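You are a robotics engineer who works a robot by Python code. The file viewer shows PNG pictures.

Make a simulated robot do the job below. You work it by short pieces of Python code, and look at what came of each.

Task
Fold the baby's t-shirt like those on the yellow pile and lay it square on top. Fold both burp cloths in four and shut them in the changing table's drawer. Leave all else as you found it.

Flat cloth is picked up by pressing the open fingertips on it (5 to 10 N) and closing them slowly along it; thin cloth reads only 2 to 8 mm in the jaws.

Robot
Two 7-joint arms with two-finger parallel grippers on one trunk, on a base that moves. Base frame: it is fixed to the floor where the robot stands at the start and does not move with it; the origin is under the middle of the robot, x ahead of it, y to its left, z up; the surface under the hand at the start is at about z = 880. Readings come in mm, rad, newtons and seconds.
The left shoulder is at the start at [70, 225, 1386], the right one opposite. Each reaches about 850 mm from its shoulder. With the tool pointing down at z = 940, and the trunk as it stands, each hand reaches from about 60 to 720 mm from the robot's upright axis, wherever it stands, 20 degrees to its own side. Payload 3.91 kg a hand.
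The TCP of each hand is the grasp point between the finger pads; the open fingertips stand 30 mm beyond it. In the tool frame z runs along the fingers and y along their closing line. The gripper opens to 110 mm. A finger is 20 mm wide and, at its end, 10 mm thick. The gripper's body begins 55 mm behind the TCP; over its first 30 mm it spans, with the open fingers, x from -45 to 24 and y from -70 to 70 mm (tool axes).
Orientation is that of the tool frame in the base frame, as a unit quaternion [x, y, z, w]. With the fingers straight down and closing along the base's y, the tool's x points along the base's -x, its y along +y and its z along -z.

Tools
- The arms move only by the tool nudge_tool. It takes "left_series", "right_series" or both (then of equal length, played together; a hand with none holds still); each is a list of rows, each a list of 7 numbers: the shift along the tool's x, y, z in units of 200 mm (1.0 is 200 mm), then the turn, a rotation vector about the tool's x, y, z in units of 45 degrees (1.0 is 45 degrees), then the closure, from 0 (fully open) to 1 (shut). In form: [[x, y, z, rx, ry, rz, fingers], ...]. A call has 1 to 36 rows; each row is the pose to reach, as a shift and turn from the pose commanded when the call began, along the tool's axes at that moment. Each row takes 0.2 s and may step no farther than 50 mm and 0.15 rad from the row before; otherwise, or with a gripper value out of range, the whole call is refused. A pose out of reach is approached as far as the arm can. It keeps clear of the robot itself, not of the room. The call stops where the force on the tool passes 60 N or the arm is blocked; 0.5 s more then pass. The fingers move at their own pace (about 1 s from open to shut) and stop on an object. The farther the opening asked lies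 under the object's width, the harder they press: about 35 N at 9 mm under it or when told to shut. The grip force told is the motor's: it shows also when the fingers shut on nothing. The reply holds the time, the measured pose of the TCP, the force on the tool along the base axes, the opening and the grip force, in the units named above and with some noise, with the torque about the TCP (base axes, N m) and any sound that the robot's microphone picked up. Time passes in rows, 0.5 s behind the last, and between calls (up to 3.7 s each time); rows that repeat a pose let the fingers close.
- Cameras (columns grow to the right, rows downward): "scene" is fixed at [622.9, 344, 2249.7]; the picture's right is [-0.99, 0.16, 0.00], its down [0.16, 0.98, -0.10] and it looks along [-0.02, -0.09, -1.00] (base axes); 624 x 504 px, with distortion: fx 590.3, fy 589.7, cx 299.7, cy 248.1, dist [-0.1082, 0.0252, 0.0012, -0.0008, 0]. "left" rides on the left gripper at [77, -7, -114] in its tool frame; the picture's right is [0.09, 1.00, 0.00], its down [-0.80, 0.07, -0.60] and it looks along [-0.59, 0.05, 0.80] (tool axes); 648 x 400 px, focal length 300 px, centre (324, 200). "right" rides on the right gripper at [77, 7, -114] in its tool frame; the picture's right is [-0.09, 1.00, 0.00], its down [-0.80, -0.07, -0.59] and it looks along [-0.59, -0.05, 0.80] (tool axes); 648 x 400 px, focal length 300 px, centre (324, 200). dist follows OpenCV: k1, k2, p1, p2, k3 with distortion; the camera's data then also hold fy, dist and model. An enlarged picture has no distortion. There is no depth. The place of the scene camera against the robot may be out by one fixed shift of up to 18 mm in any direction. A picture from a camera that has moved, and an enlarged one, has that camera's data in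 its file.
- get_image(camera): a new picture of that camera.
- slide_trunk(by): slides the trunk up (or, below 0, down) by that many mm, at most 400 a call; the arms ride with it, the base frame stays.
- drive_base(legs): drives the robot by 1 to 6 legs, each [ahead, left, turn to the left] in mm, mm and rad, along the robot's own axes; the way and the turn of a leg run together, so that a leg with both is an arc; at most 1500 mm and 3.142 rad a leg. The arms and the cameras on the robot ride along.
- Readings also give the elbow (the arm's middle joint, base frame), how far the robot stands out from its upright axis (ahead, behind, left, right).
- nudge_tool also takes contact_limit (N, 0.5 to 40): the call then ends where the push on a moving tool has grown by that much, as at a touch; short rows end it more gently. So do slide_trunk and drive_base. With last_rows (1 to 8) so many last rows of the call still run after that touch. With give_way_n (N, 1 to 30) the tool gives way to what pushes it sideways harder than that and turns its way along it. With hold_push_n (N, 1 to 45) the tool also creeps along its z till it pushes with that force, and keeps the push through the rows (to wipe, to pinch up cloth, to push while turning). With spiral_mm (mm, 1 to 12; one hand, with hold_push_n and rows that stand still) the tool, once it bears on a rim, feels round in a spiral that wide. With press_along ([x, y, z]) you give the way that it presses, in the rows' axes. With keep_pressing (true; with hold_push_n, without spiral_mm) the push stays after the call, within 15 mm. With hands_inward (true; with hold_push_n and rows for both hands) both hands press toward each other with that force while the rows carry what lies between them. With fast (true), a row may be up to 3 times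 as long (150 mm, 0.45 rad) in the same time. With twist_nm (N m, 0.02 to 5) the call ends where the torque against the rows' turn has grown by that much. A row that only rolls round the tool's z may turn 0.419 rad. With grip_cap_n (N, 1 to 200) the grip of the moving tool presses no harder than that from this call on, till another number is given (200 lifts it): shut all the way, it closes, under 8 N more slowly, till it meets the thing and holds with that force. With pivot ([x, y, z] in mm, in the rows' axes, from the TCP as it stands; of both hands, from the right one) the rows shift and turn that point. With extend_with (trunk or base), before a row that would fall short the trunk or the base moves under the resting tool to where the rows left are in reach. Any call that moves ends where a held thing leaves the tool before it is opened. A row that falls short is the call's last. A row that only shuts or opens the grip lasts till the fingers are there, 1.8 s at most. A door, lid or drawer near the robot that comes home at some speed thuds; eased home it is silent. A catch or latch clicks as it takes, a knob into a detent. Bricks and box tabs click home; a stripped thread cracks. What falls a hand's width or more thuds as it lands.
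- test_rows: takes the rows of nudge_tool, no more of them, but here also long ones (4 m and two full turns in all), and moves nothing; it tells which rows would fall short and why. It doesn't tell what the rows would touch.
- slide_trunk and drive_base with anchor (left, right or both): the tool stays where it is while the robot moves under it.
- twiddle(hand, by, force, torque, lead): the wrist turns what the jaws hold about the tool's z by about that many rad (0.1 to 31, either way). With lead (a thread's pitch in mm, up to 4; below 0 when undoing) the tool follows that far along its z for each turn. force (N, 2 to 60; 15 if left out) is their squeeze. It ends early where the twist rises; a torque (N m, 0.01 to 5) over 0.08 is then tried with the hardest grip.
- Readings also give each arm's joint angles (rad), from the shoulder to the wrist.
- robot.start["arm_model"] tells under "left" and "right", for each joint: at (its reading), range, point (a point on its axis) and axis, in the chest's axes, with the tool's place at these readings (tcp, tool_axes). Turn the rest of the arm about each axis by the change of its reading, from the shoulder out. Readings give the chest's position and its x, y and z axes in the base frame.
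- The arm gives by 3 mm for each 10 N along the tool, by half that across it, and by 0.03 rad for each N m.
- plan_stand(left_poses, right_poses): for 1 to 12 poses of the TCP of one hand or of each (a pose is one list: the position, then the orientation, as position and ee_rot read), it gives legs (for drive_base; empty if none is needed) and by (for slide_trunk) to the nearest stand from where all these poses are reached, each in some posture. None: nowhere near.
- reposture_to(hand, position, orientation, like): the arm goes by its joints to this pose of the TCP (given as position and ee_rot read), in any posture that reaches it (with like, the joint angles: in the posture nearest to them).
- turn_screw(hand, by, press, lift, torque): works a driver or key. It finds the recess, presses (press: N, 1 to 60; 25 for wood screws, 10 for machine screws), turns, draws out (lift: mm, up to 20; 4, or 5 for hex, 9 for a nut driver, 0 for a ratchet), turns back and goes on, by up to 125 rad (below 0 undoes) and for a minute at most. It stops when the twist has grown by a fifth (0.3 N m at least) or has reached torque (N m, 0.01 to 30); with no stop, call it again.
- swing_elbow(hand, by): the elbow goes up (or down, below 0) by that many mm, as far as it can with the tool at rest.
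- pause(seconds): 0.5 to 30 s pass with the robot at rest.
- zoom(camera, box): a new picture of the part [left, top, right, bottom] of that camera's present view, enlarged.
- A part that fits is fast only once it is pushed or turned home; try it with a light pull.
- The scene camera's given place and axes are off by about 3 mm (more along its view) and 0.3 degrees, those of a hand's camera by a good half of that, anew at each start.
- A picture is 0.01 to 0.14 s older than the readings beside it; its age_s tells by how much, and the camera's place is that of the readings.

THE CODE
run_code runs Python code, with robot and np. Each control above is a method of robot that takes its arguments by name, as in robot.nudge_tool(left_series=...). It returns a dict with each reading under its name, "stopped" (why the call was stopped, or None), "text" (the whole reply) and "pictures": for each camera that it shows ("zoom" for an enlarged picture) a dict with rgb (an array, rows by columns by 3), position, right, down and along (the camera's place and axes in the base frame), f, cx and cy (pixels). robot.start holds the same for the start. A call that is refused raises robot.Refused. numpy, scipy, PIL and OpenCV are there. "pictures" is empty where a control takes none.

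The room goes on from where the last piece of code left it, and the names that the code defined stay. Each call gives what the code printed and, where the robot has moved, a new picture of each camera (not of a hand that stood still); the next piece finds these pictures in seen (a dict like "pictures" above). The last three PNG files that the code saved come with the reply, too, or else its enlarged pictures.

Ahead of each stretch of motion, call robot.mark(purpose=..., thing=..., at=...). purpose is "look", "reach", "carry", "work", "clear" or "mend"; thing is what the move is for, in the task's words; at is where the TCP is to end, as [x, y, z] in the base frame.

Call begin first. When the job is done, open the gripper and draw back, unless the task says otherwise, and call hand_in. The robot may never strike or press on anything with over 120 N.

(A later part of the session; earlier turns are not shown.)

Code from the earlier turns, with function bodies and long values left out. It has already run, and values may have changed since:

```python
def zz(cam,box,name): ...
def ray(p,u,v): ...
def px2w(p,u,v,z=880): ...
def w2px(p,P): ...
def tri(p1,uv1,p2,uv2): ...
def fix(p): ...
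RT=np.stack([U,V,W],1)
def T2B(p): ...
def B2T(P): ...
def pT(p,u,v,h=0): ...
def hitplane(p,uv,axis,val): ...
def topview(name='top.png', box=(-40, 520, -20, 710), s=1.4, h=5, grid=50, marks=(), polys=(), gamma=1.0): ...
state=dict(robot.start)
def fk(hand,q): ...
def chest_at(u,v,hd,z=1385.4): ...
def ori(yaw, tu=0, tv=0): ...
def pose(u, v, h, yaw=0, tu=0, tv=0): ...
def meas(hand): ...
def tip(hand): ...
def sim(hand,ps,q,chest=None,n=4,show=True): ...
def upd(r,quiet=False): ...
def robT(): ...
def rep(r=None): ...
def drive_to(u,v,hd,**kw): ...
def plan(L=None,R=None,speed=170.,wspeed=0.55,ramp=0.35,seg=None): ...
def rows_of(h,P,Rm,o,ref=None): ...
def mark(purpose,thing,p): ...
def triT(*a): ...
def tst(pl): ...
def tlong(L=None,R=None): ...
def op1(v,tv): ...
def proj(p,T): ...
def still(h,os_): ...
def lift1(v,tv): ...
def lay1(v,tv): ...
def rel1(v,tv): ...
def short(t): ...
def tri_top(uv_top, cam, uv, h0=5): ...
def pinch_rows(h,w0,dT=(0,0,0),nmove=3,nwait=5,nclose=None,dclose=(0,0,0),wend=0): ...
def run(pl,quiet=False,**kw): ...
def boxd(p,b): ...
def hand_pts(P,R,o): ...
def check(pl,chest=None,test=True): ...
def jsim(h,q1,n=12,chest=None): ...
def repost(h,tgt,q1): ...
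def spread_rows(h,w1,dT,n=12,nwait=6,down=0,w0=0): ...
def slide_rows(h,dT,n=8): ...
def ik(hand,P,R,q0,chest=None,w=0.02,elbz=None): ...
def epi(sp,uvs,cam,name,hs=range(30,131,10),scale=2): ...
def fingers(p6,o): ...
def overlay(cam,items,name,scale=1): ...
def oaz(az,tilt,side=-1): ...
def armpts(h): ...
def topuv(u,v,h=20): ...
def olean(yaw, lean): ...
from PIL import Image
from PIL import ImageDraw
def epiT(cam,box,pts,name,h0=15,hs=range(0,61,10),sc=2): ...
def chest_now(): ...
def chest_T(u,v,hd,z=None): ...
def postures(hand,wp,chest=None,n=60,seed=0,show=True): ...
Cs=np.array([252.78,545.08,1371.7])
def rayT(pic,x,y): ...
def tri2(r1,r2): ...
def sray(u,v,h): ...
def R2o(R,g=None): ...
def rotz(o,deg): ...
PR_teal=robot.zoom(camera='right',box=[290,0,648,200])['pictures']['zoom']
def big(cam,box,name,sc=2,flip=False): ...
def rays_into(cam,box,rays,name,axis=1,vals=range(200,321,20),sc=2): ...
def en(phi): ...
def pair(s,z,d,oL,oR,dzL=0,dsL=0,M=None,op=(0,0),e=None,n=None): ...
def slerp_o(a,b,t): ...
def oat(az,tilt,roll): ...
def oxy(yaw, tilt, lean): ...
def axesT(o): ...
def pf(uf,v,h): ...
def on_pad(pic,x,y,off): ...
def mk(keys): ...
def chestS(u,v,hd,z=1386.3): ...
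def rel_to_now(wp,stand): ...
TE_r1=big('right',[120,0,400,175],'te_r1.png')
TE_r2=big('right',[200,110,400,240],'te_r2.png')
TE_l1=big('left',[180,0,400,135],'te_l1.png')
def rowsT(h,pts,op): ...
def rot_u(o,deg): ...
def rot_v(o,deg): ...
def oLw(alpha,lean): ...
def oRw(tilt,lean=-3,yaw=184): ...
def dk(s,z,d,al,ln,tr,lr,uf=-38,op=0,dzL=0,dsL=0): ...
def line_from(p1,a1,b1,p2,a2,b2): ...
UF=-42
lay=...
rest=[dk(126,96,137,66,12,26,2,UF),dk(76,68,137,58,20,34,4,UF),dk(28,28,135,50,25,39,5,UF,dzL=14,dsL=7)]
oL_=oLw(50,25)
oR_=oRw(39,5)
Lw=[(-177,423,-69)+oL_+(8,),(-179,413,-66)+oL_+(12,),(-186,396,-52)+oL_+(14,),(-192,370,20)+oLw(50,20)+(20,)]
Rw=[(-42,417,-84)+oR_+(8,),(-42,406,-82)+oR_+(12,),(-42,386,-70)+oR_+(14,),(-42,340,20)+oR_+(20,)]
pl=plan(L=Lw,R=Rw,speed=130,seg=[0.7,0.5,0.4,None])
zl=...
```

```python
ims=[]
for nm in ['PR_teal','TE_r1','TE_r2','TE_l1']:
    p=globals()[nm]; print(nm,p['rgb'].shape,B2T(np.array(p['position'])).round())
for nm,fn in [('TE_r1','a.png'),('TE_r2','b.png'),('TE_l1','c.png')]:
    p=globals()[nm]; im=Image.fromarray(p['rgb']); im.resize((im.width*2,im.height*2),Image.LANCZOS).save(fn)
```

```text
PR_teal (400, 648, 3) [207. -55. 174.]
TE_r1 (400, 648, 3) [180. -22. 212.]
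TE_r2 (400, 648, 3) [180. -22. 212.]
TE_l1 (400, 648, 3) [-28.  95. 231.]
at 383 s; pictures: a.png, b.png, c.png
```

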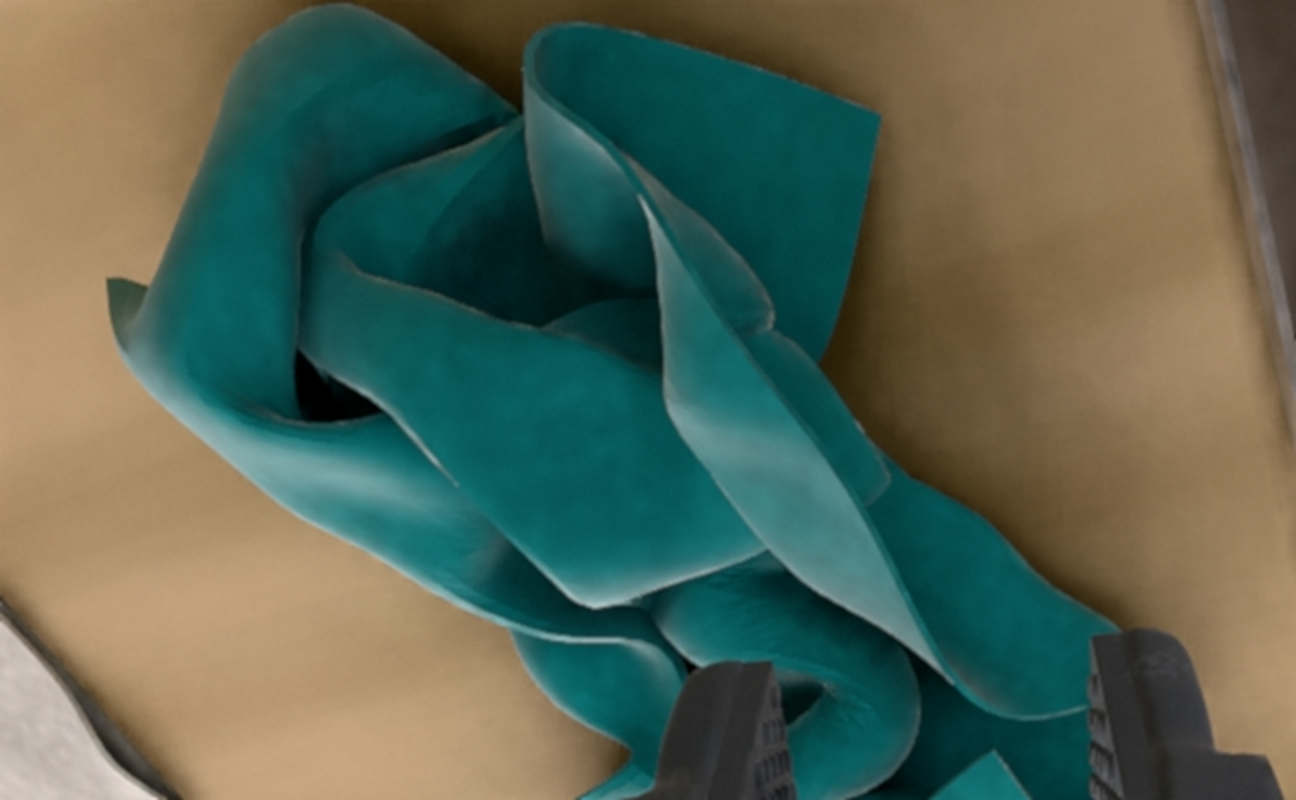

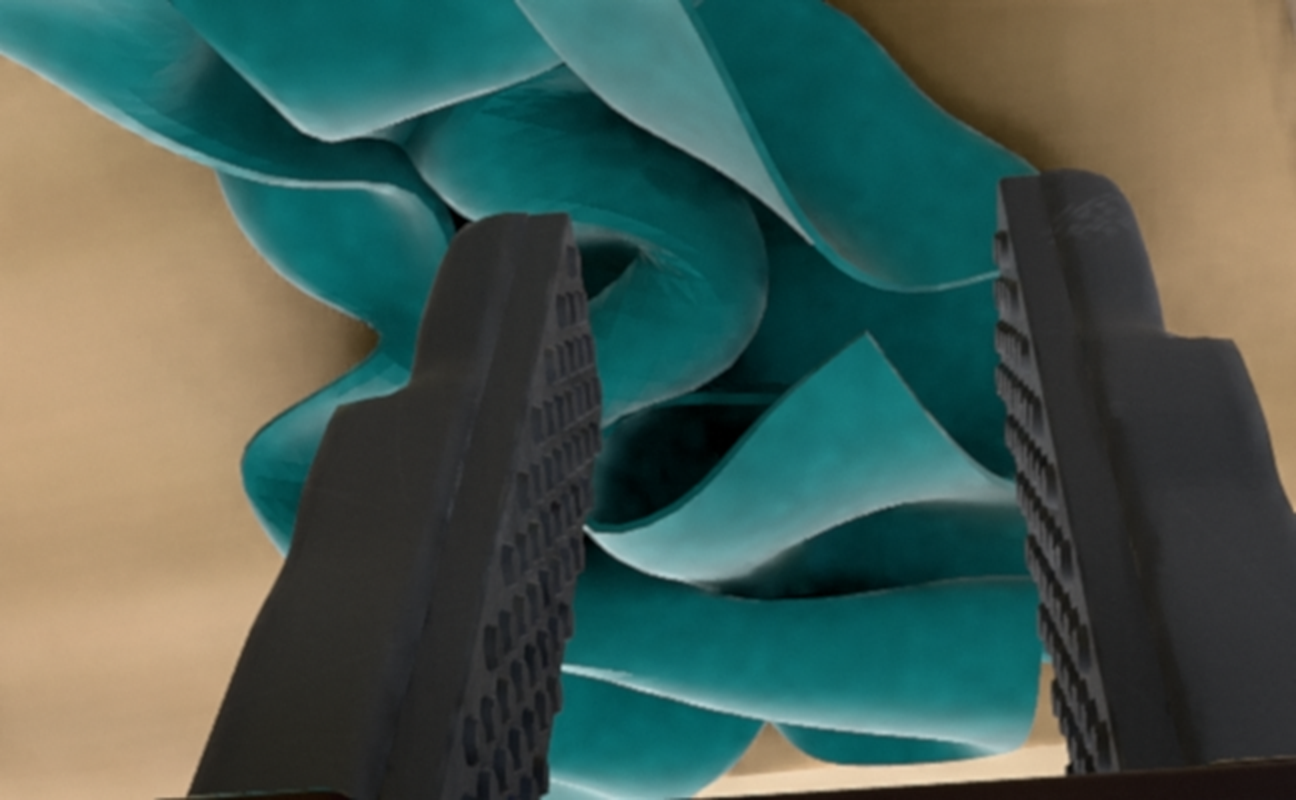

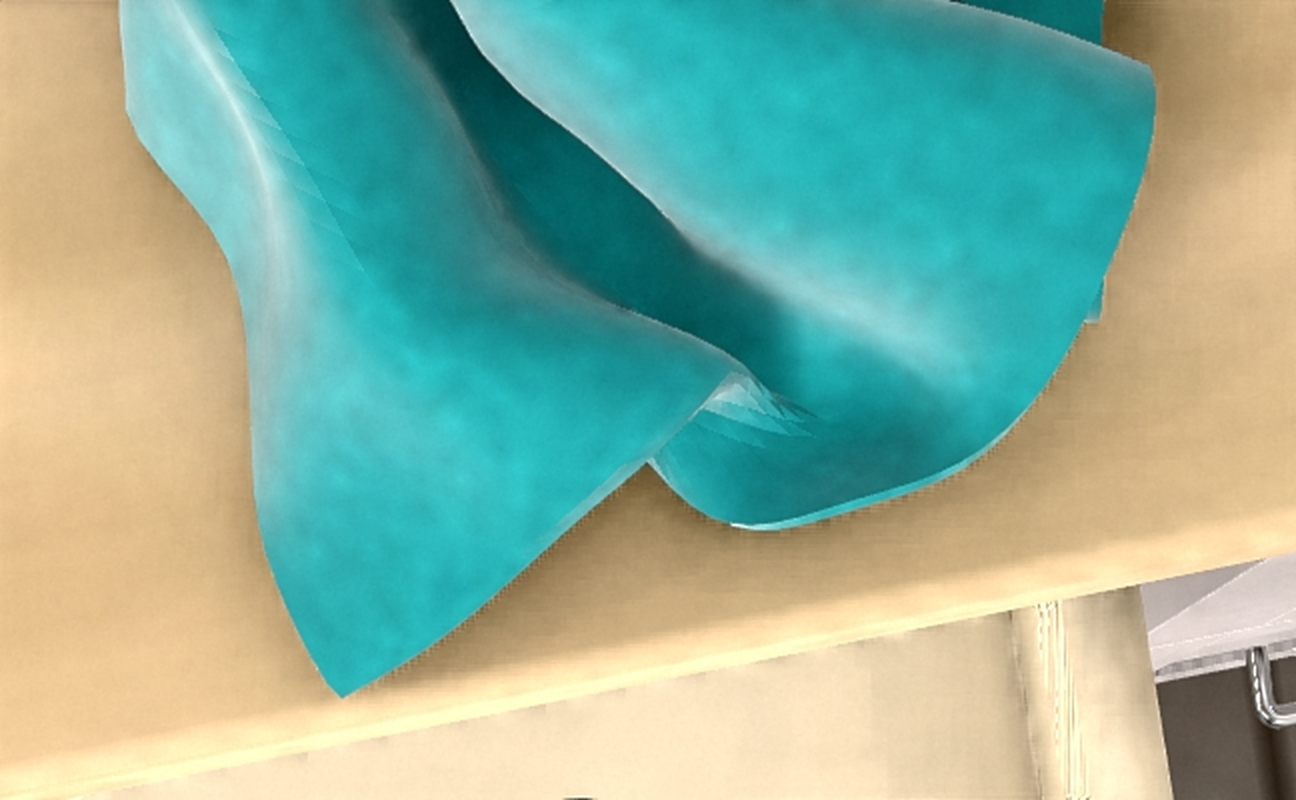

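```python
print('c1',tri2(rayT(TE_l1,343/2,697/2),sray(1.5,146.5,15)))
print('c4',tri2(rayT(TE_r2,868/2,333/2),sray(91.5,40,15)))
print('c2',tri2(rayT(TE_r1,106/2,279/2),sray(195,156.3,15)))
def epi_saved(pic,pts,name,h0=15,hs=range(0,61,10),sc=2):
    im=Image.fromarray(pic['rgb']).resize((pic['rgb'].shape[1]*sc,pic['rgb'].shape[0]*sc),Image.LANCZOS)
    d=ImageDraw.Draw(im); cols=['red','blue','yellow','magenta','orange','cyan']
    for i,(u,v) in enumerate(pts):
        p0=np.array([u,v,float(h0)])
        for h in hs:
            p=Cs+(p0-Cs)*(Cs[2]-h)/(Cs[2]-h0)
            x,y=np.ravel(w2px(pic,T2B(p)))[:2]; x=(x+.5)*sc;y=(y+.5)*sc
            d.ellipse([x-3,y-3,x+3,y+3],outline=cols[i%6]); d.text((x+5,y),str(h),fill=cols[i%6])
    im.save(name)
pts=[(78.5,60),(84,76),(70,37),(97,43),(88,25),(58,40)]
epi_saved(TE_r2,pts,'a.png'); epi_saved(PR_teal,pts,'b.png')
topview('teal.png',box=(-10,130,10,160),s=7,h=15,grid=10,gamma=0.7);
```

```text
c1 (array([  0.31, 145.77,  11.47]), np.float64(1.232013718126537))
c4 (array([93.91, 48.73, 39.16]), np.float64(1.031875326455074))
c2 (array([194.98, 160.37,  29.01]), np.float64(1.2358991839633393))
at 383 s; pictures: a.png, b.png, teal.png
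```

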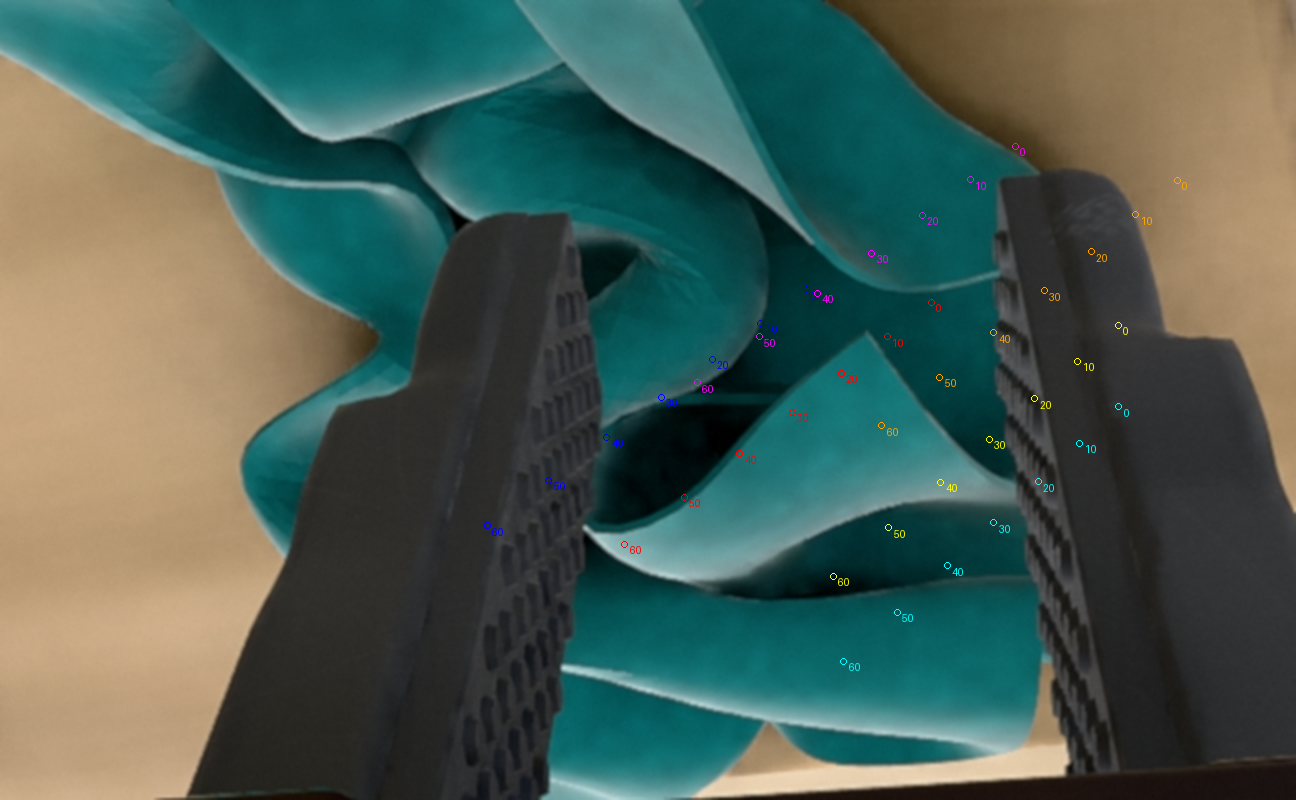

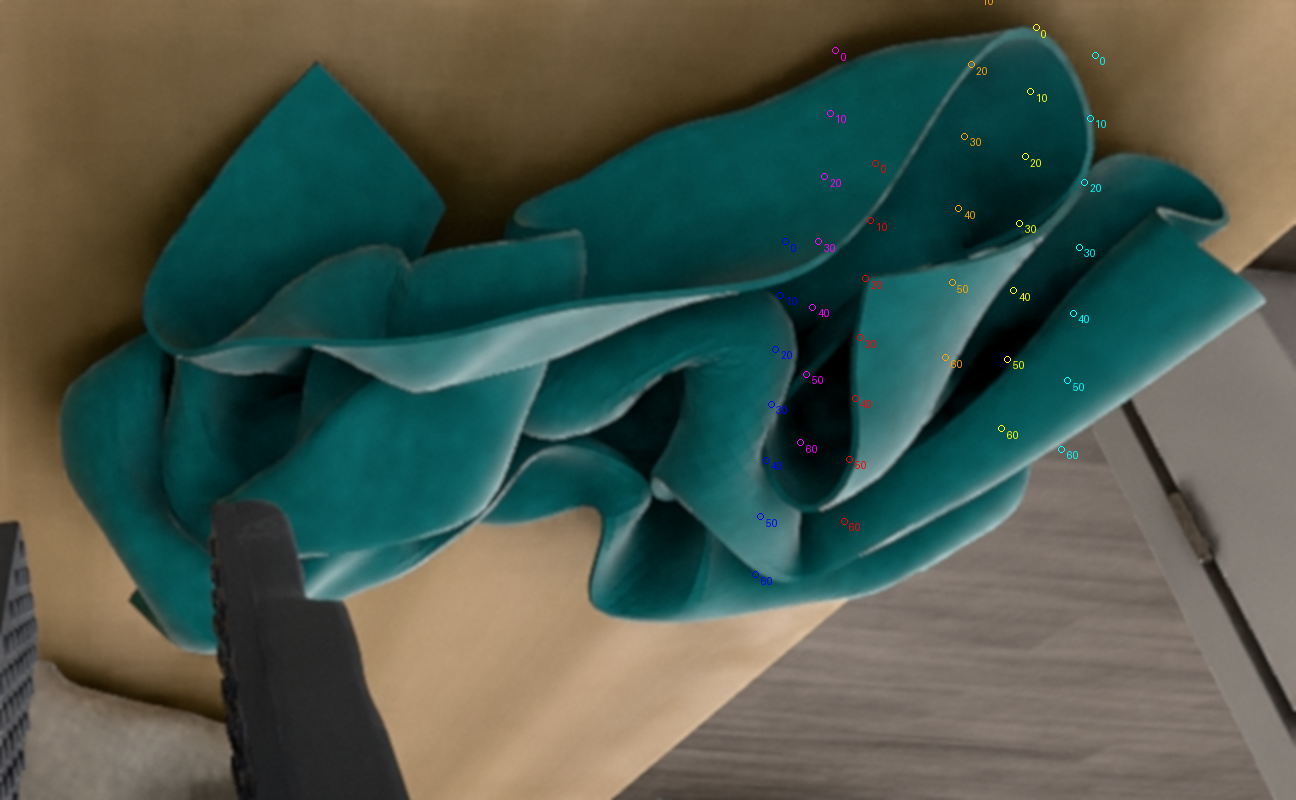

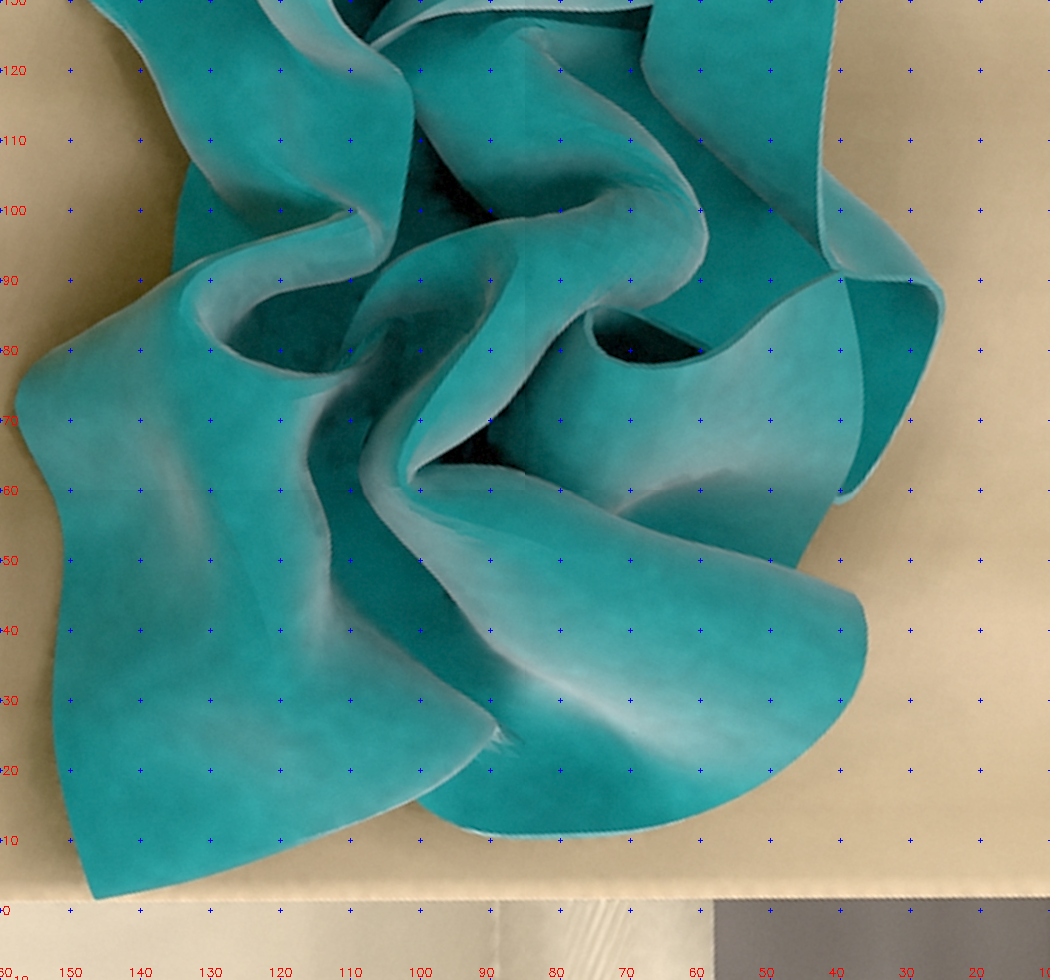

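```python
print(np.round(robot.start['arm_model']['left']['range'],2).tolist())
def oFrom(z,x):
    z=np.array(z,float); z/=np.linalg.norm(z); x=np.array(x,float); x-=z*(x@z); x/=np.linalg.norm(x)
    R=RT@np.c_[x,np.cross(z,x),z]
    yaw=np.degrees(np.arctan2(-x[1],-x[0]))
    best=None
    for g in [(yaw,0,0),(yaw+40,-30,0),(yaw-40,0,30),(yaw,30,-30)]:
        try: return R2o(R,g)
        except AssertionError: pass
    raise ValueError
def oLt(al,beta=40,dip=10):
    e=np.array([1.,0,0]); a=np.radians(al); b=np.array([0,np.cos(a),-np.sin(a)]); n=np.cross(e,b); be=np.radians(beta); di=np.radians(dip)
    return oFrom(np.cos(di)*(np.cos(be)*e+np.sin(be)*b)-np.sin(di)*n,-np.sin(be)*e+np.cos(be)*b)
def oRt(al,lean=10):
    e=np.array([1.,0,0]); a=np.radians(al); b=np.array([0,np.cos(a),-np.sin(a)]); l=np.radians(lean)
    return oFrom(np.cos(l)*b-np.sin(l)*e,np.cos(l)*e+np.sin(l)*b)
o1=rotz(oxy(-90,-66,0),-33)
oHang=rotz(oxy(-90,-58,0),0)
oM=oFrom((0,0.91,-0.41),(0,-0.41,-0.91))
print(axesT(oLt(80)),axesT(oRt(45)),axesT(oM))
def seqT(VB,UL=-7,d=228):
    ks=[(-20,362,78,42),(-14,338,78,42),(18,308,78,44),(85,250,78,46),(189,166,76,48),(168,146,70,48),(120,120,62,46),(70,72,54,45),(34,36,48,45),(17,17,45,45)]
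    L=[(UL,VB+s,z)+oLt(a,35,15)+(0,) for s,z,a,b in ks]; R=[(UL+d,VB+s,z)+oRt(b)+(0,) for s,z,a,b in ks]
    return L,R
def fullT(VB):
    L,R=seqT(VB)
    Lw=[(-42,173,25)+o1+(25,),(18,134,12)+o1+(0,),(30,200,200)+slerp_o(o1,oHang,.5)+(0,),(50,VB,410)+oHang+(0,),(50,VB,410)+oHang+(0,),(20,VB-10,385)+slerp_o(oHang,L[0][3:6],.5)+(0,)]+L
    Rw=[(80,100,190)+oM+(25,)]*4+[(60,VB-70,180)+oM+(0,),(160,VB-50,250)+slerp_o(oM,R[0][3:6],.5)+(0,)]+R
    return Lw,Rw
def trystand(st,Lw,Rw,test=True):
    L=[rel_to_now(w,st) for w in Lw]; R=[rel_to_now(w,st) for w in Rw]
    pl=plan(L=L,R=R,speed=400,wspeed=0.7)
    res={}
    for h,(P,Rm,o) in pl.items():
        q=state[h+'_joint angles']; qs=[];er=[]
        for p,r in zip(P,Rm):
            q,e,e2,pts=ik(h,p,r,q,None); qs.append(q); er.append(e)
        qs=np.array(qs); print(' ',h,len(P),'err',np.round(max(er),1),int(np.argmax(er)),'qmin',qs.min(0).round(2),'qmax',qs.max(0).round(2))
    return pl
for st,VB in [((-360,90,48),330),((-380,110,45),340),((-350,90,55),340)]:
    print(st,VB); pl=trystand(st,*fullT(VB))
```

```text
[[-1.15, 2.97], [-0.4, 2.57], [-2.57, 2.57], [0.03, 2.51], [-1.47, 1.47], [-2.01, 2.01], [-3.0, 3.0]]
[array([-0.64,  0.13, -0.75]), array([0.13, 0.99, 0.06]), array([ 0.75, -0.06, -0.65])] [array([ 0.98,  0.12, -0.12]), array([-0.  , -0.71, -0.71]), array([-0.17,  0.7 , -0.7 ])] [array([ 0.  , -0.41, -0.91]), array([-1.,  0.,  0.]), array([ 0.  ,  0.91, -0.41])]
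(-360, 90, 48) 330
  left 99 err 0.0 44 qmin [ 0.09  0.19 -1.83  1.44 -1.24 -1.11 -1.13] qmax [ 1.44  0.88 -0.82  2.29  0.56 -0.06  1.96]
  right 99 err 0.0 86 qmin [ 0.52  0.6  -1.9   0.97 -1.02 -0.21 -0.63] qmax [ 1.32  2.02 -1.11  2.28  0.53  0.55  0.94]
(-380, 110, 45) 340
  left 100 err 0.1 44 qmin [ 0.09  0.06 -1.89  1.4  -1.28 -1.11 -1.1 ] qmax [ 1.47  0.9  -0.72  2.27  0.58 -0.09  2.01]
  right 100 err 0.0 87 qmin [ 0.55  0.49 -1.85  0.83 -1.05 -0.21 -0.63] qmax [ 1.45  2.   -1.23  2.22  0.44  0.61  0.98]
(-350, 90, 55) 340
  left 102 err 0.0 46 qmin [ 0.08  0.11 -1.77  1.4  -1.24 -1.11 -1.17] qmax [ 1.34  0.71 -0.87  2.22  0.44 -0.03  1.83]
  right 102 err 0.0 89 qmin [ 0.46  0.78 -2.11  1.14 -0.94 -0.22 -0.63] qmax [ 1.1   2.07 -0.88  2.34  0.72  0.6   0.91]
at 383 s; pictures: none, as the robot has not moved
```

```python
def testkeys(Lw,Rw,st=None):
    ser={}
    for h,ws in(('left',Lw),('right',Rw)):
        if not ws: continue
        ws=[rel_to_now(w,st) if st else w for w in ws]
        PR=[pose(*w[:6]) for w in ws]
        ser[h+'_series']=rows_of(h,np.array([p for p,r in PR]),np.array([r for p,r in PR]),np.array([w[6] for w in ws],float))
    return robot.test_rows(**ser)['text'][:600]
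for st,VB in [((-360,90,48),330),((-380,110,45),340),((-350,90,55),340),((-390,110,48),340)]:
    print(st,VB,testkeys(*fullT(VB),st))
```

```text
(-360, 90, 48) 330 every row is in reach
(-380, 110, 45) 340 every row is in reach
(-350, 90, 55) 340 every row is in reach
(-390, 110, 48) 340 every row is in reach
at 383 s; pictures: scene
```

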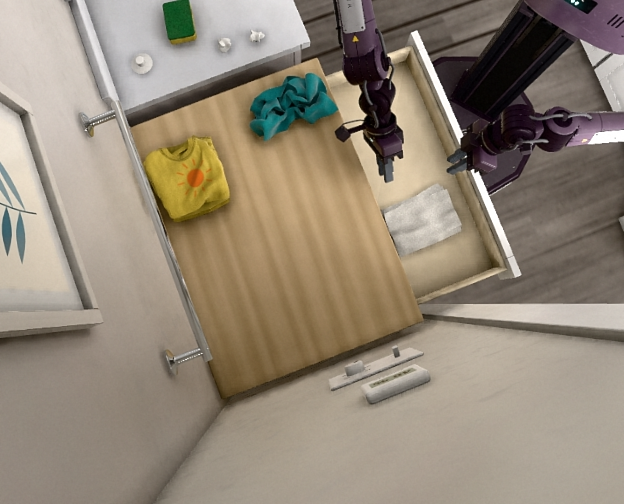

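```python
ST=(-370,100,48)
Lp=(-48,177,25)+o1+(26,); Rp=(80,70,190)+oM+(28,)
pl=plan(L=[rel_to_now(Lp,ST)],R=[rel_to_now(Rp,ST)],speed=200,wspeed=0.8)
if check(pl):
    mark('reach','teal burp cloth',(18,134,12)+o1)
    r=run(pl,True)
    if not r['stopped']:
        drive_to(*ST)
        zl=big('left',[174,0,474,230],'l.png'); zr=big('right',[0,0,648,400],'r.png')
        topview('teal.png',box=(-80,120,60,240),s=5,h=12,grid=20,gamma=0.8)
```

```text
left 15 rows; err [0. 0.] table 1000000000 {'drawerfront': (32, 'hand', 14)} end elbow [-570.  557.  266.] q [ 0.5   0.46 -1.7   1.66  0.06 -0.06 -1.05]
right 15 rows; err [0. 0.] table 121 {} end elbow [-178. -214.  607.] q [ 0.48  2.03 -1.88  2.14  0.68  0.65  0.98]
between arms (117, 'hand', 'hand', 0)
every row is in reach
leg [  56.84 -148.13] 0.14472557568463168
  > stops so far: 1
left tip [-47.  176.2  24.5] yaw -123 tu -62 tv 50 open 25.5 grip 0.0 F [ 2.6 -3.1  0.4] elb [-480.  482.  269.] q [ 0.54  0.46 -1.74  1.66  0.08 -0.07 -1.03]
right tip [ 81.6  70.2 189.4] yaw 90 tu 1 tv -66 open 27.6 grip 0.2 F [-1.6  2.2  0.1] elb [  21. -222.  610.] q [ 0.41  2.02 -1.84  2.13  0.72  0.65  0.99]
t 388.4 robot [-368.8   97.    48.2] chest z 1387.2
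at 388 s; pictures: scene, right, left, l.png, r.png, teal.png
```

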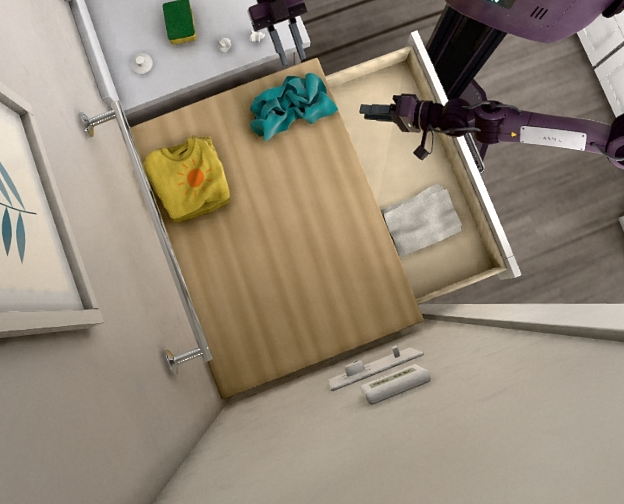

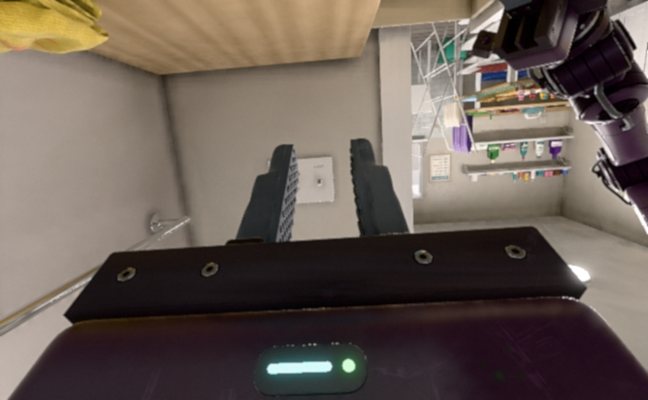

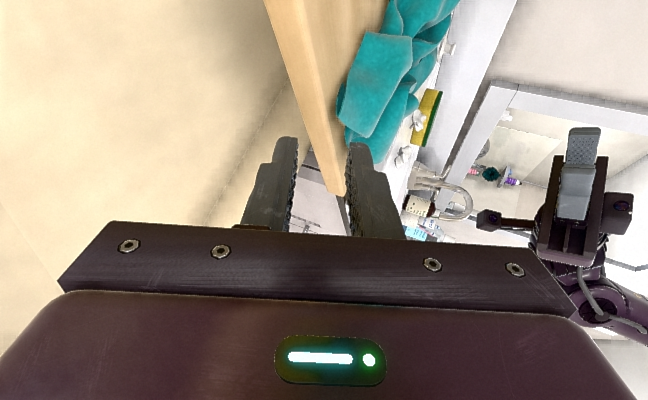

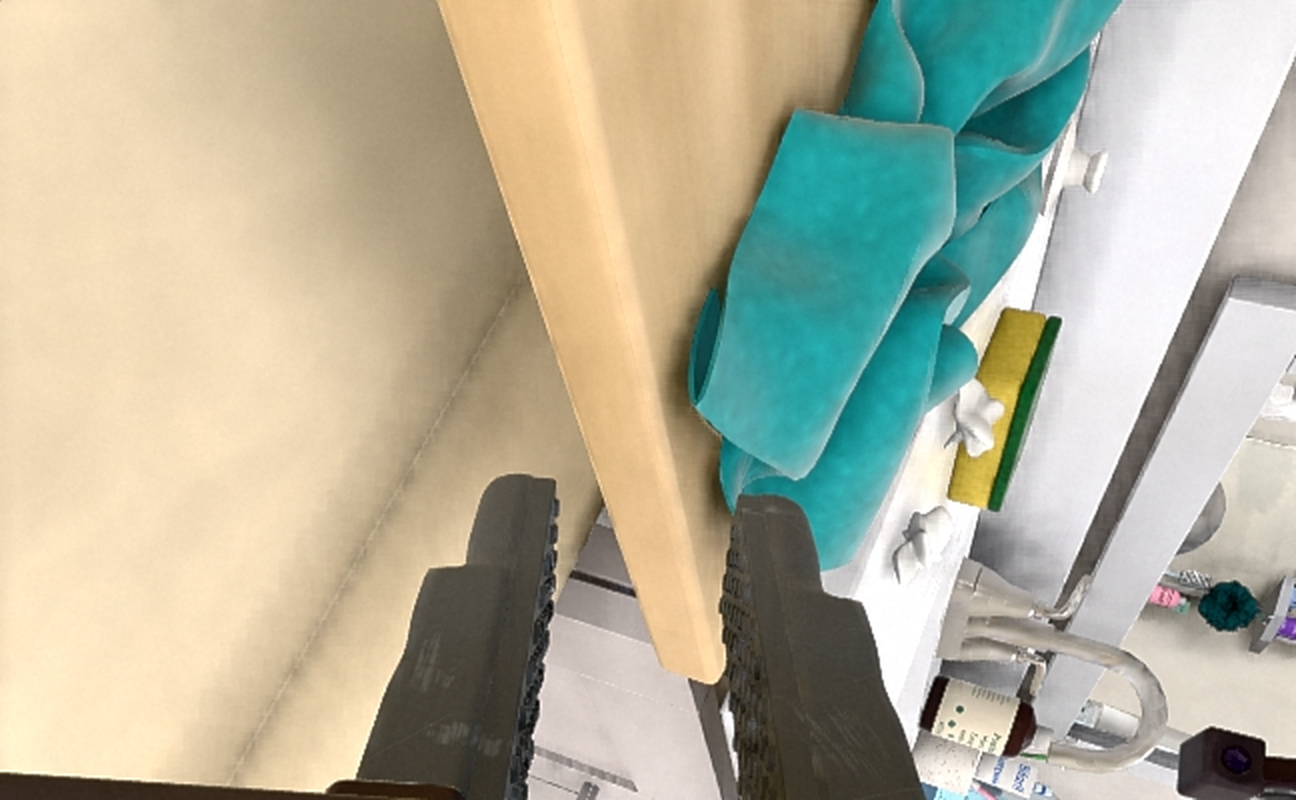

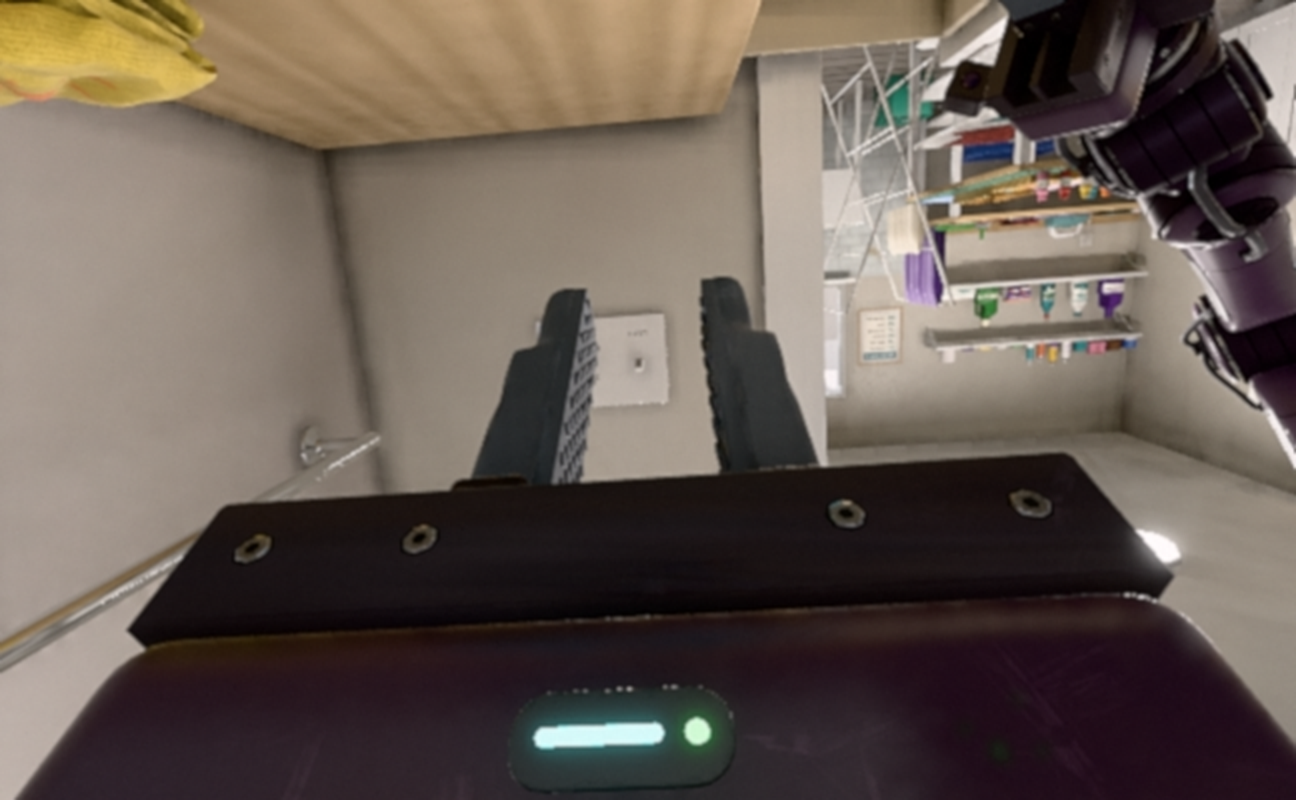

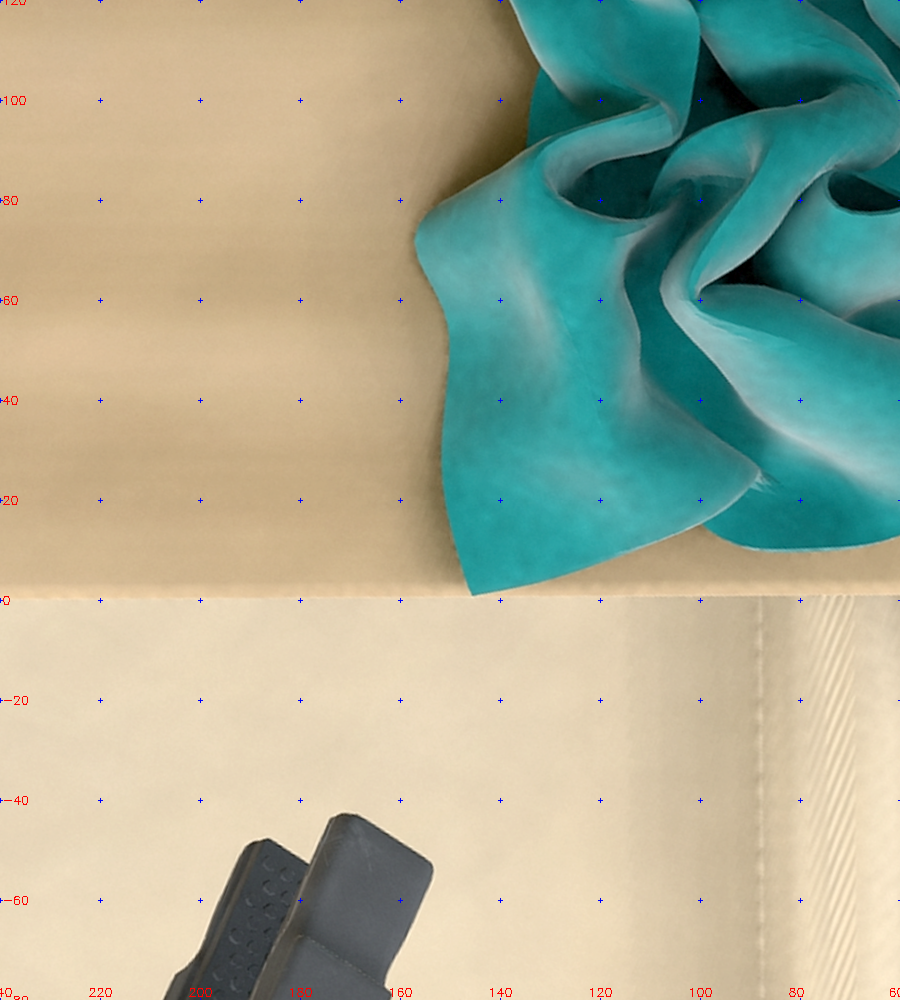

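```python
print('c1',tri2(rayT(zl,696/2,406/2),sray(1,145.6,12)))
print('ridge end',tri2(rayT(zl,803/2,477/2),sray(25,88,12)))
epi_saved(zl,[(15,149.5),(30,151.5),(5,130),(10,114),(70,157)],'a.png',h0=12,hs=range(0,41,5))
```

```text
c1 (array([  0.35, 144.54,   8.25]), np.float64(0.11902611606898632))
ridge end (array([26.12, 90.64, 20.65]), np.float64(0.7987116441943394))
at 388 s; pictures: a.png
```

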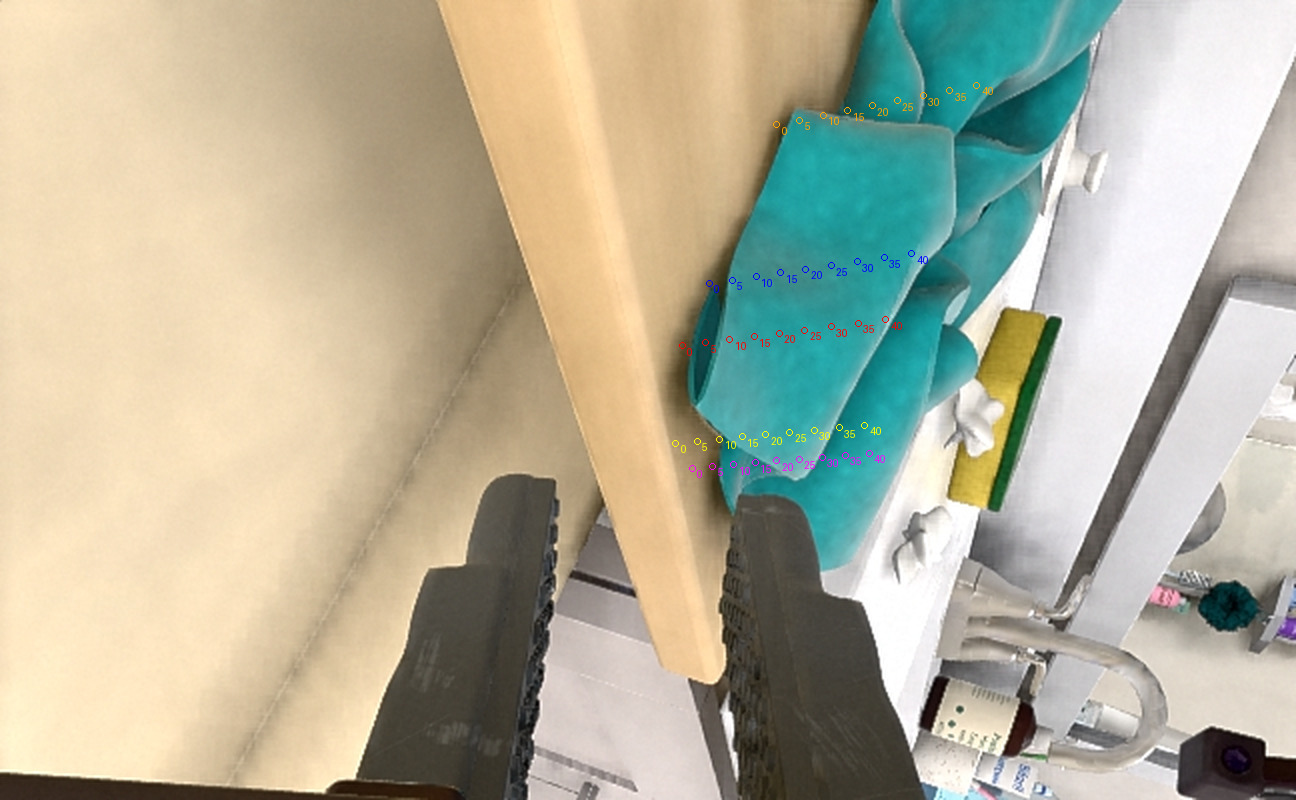

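```python
W_=[(-18,122,19)+o1+(20,),(2,117,17.6)+o1+(20,),(15,118,17.6)+o1+(20,),(19.5,131.5,18)+o1+(20,)]
pl=plan(L=W_,speed=90,seg=[None,0.4,0.45,0.5])
if check(pl):
    mark('reach','teal burp cloth',W_[-1])
    run(pl)
    zl=big('left',[174,0,474,230],'l.png')
    topview('teal.png',box=(-60,120,60,220),s=5,h=14,grid=20,gamma=0.8)
```

```text
left 12 rows; err [0. 0.] table 1000000000 {} end elbow [-416.  436.  251.] q [ 0.53  0.2  -1.7   1.43  0.05 -0.09 -1.  ]
between arms (187, 'hand', 'hand', 7)
every row is in reach
  > left joints allow a turn about the tool's z of: [2.793, -3.491]
  > stops so far: 1
left tip [ -0.8 117.6  17.5] yaw -125 tu -60 tv 51 open 20.2 grip 2.3 F [-27.5 -11.9   2.2] elb [-423.  439.  250.] q [ 0.52  0.21 -1.7   1.45  0.   -0.1  -0.99]
right tip [ 76.3  67.7 191.5] yaw 91 tu 0 tv -66 open 27.6 grip 0.1 F [-0.4  1.4 -0.7] elb [  21. -223.  609.] q [ 0.41  2.01 -1.84  2.13  0.72  0.65  1.  ]
t 391.2 robot [-368.9   96.6   48.2] chest z 1387.3
at 391 s; pictures: scene, right, left, l.png, teal.png
```

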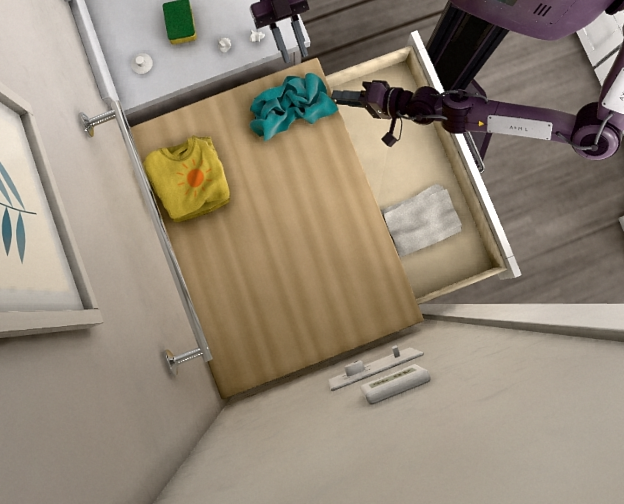

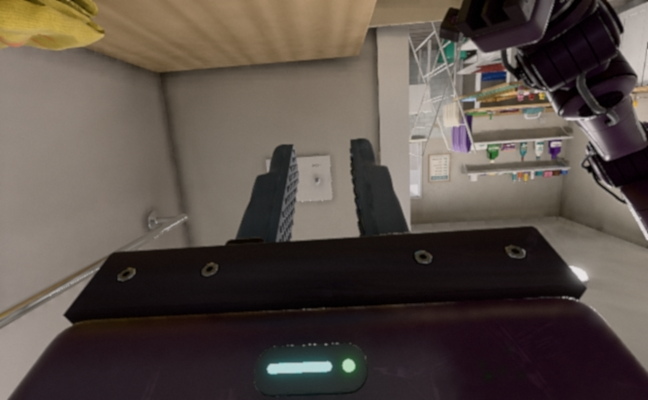

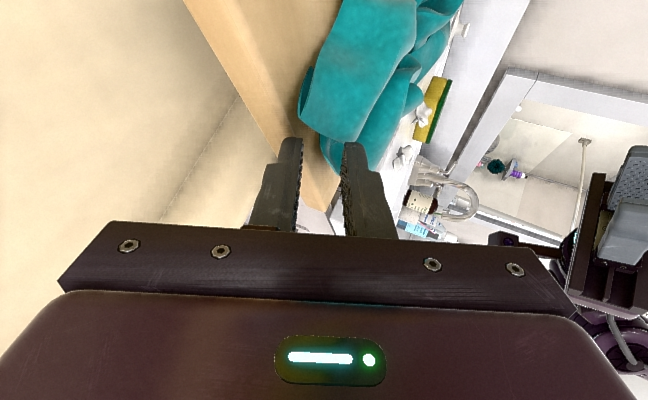

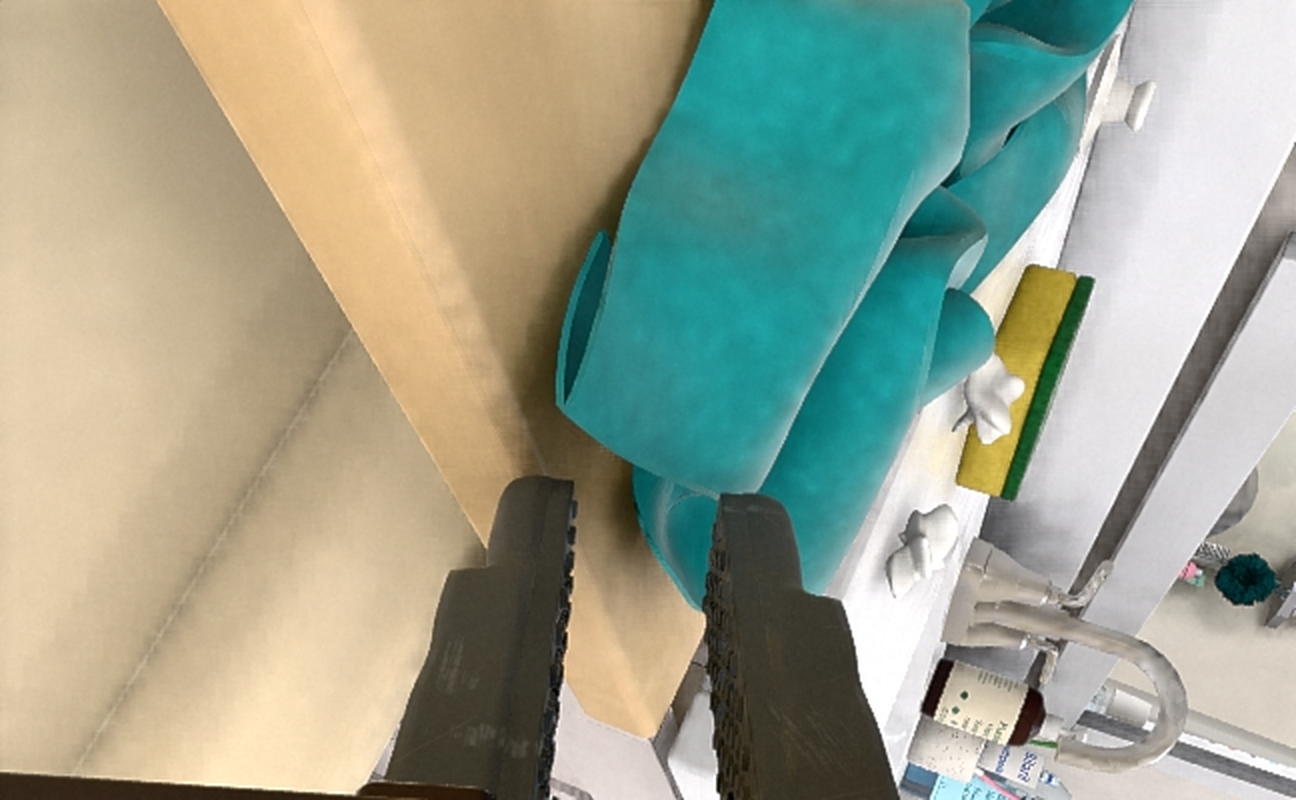

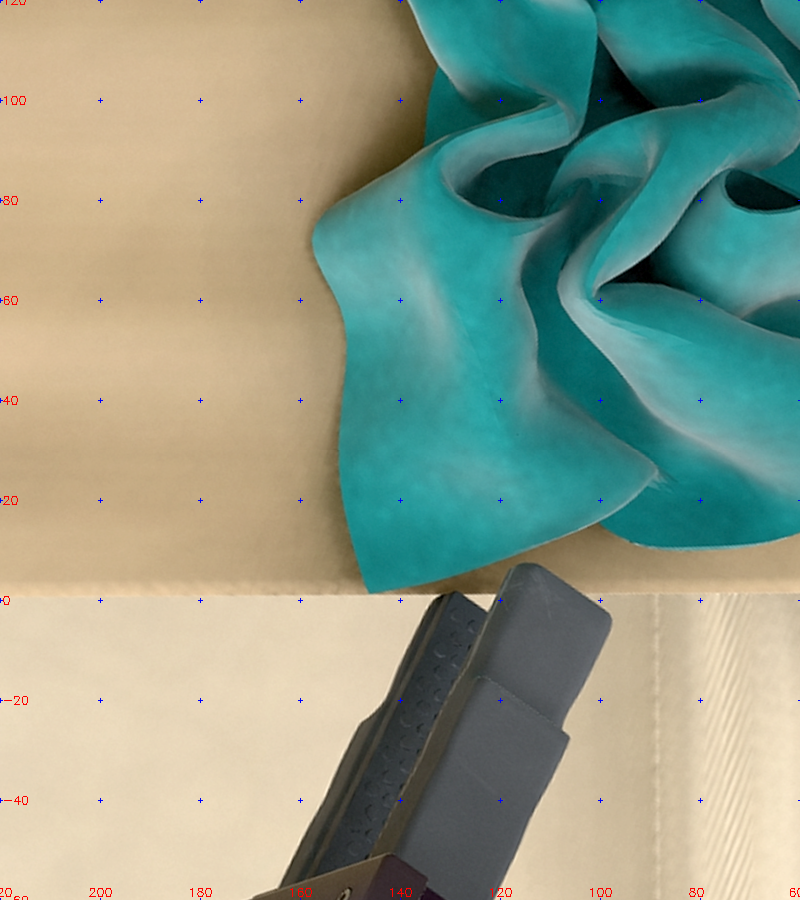

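```python
print(state['text'][:500])
Pc,Rc=pose(19.5,131.5,18,*o1)
ws=[(6,124,18),(-5,118,18.5),(-8,117,20.5),(-8,117,20.5)]
PR=[pose(*w,*o1) for w in ws]
rows=rows_of('left',np.array([p for p,r in PR]),np.array([r for p,r in PR]),np.array([20.]*4),ref=(Pc,Rc))
mark('mend','teal burp cloth',ws[-1]+o1)
r=robot.nudge_tool(left_series=rows); upd(r)
```

```text
clock: 391.2
left_position: [428.1, -101.9, 908.2]
left_ee_rot: [0.701, 0.469, 0.283, 0.457]
left_force: [-24.6, -17.1, 2.2]
left_torque: [-0.49, 0.67, -0.51]
left_gripper_width: 20.2
left_gripper_force: 2.3
left_joint angles: [0.518, 0.213, -1.703, 1.454, 0.002, -0.101, -0.99]
left_elbow: [-25.0, 118.0, 1128.0]
right_position: [543.7, -173.6, 1081.8]
right_ee_rot: [0.652, -0.53, -0.419, -0.345]
right_force: [-0.7, 1.3, -0.7]
right_torque: [-0.08, 0.07, -0.17]
right_gripper_width: 27.6
right_gri
  > left joints allow a turn about the tool's z of: [2.618, -3.84]
  > stops so far: 1
left tip [ -8.9 117.3  20.4] yaw -123 tu -62 tv 51 open 19.5 grip 0.1 F [ 2.5 -3.2 -0.8] elb [-439.  438.  246.] q [ 0.48  0.25 -1.72  1.51  0.09 -0.13 -1.05]
right tip [ 80.8  70.4 189.6] yaw 90 tu 0 tv -66 open 27.6 grip 0.0 F [-1.7  1.4 -1.6] elb [  21. -222.  610.] q [ 0.41  2.02 -1.84  2.13  0.72  0.65  0.99]
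t 392.4 robot [-368.8   97.    48.2] chest z 1387.2
at 392 s; pictures: scene, right, left
```

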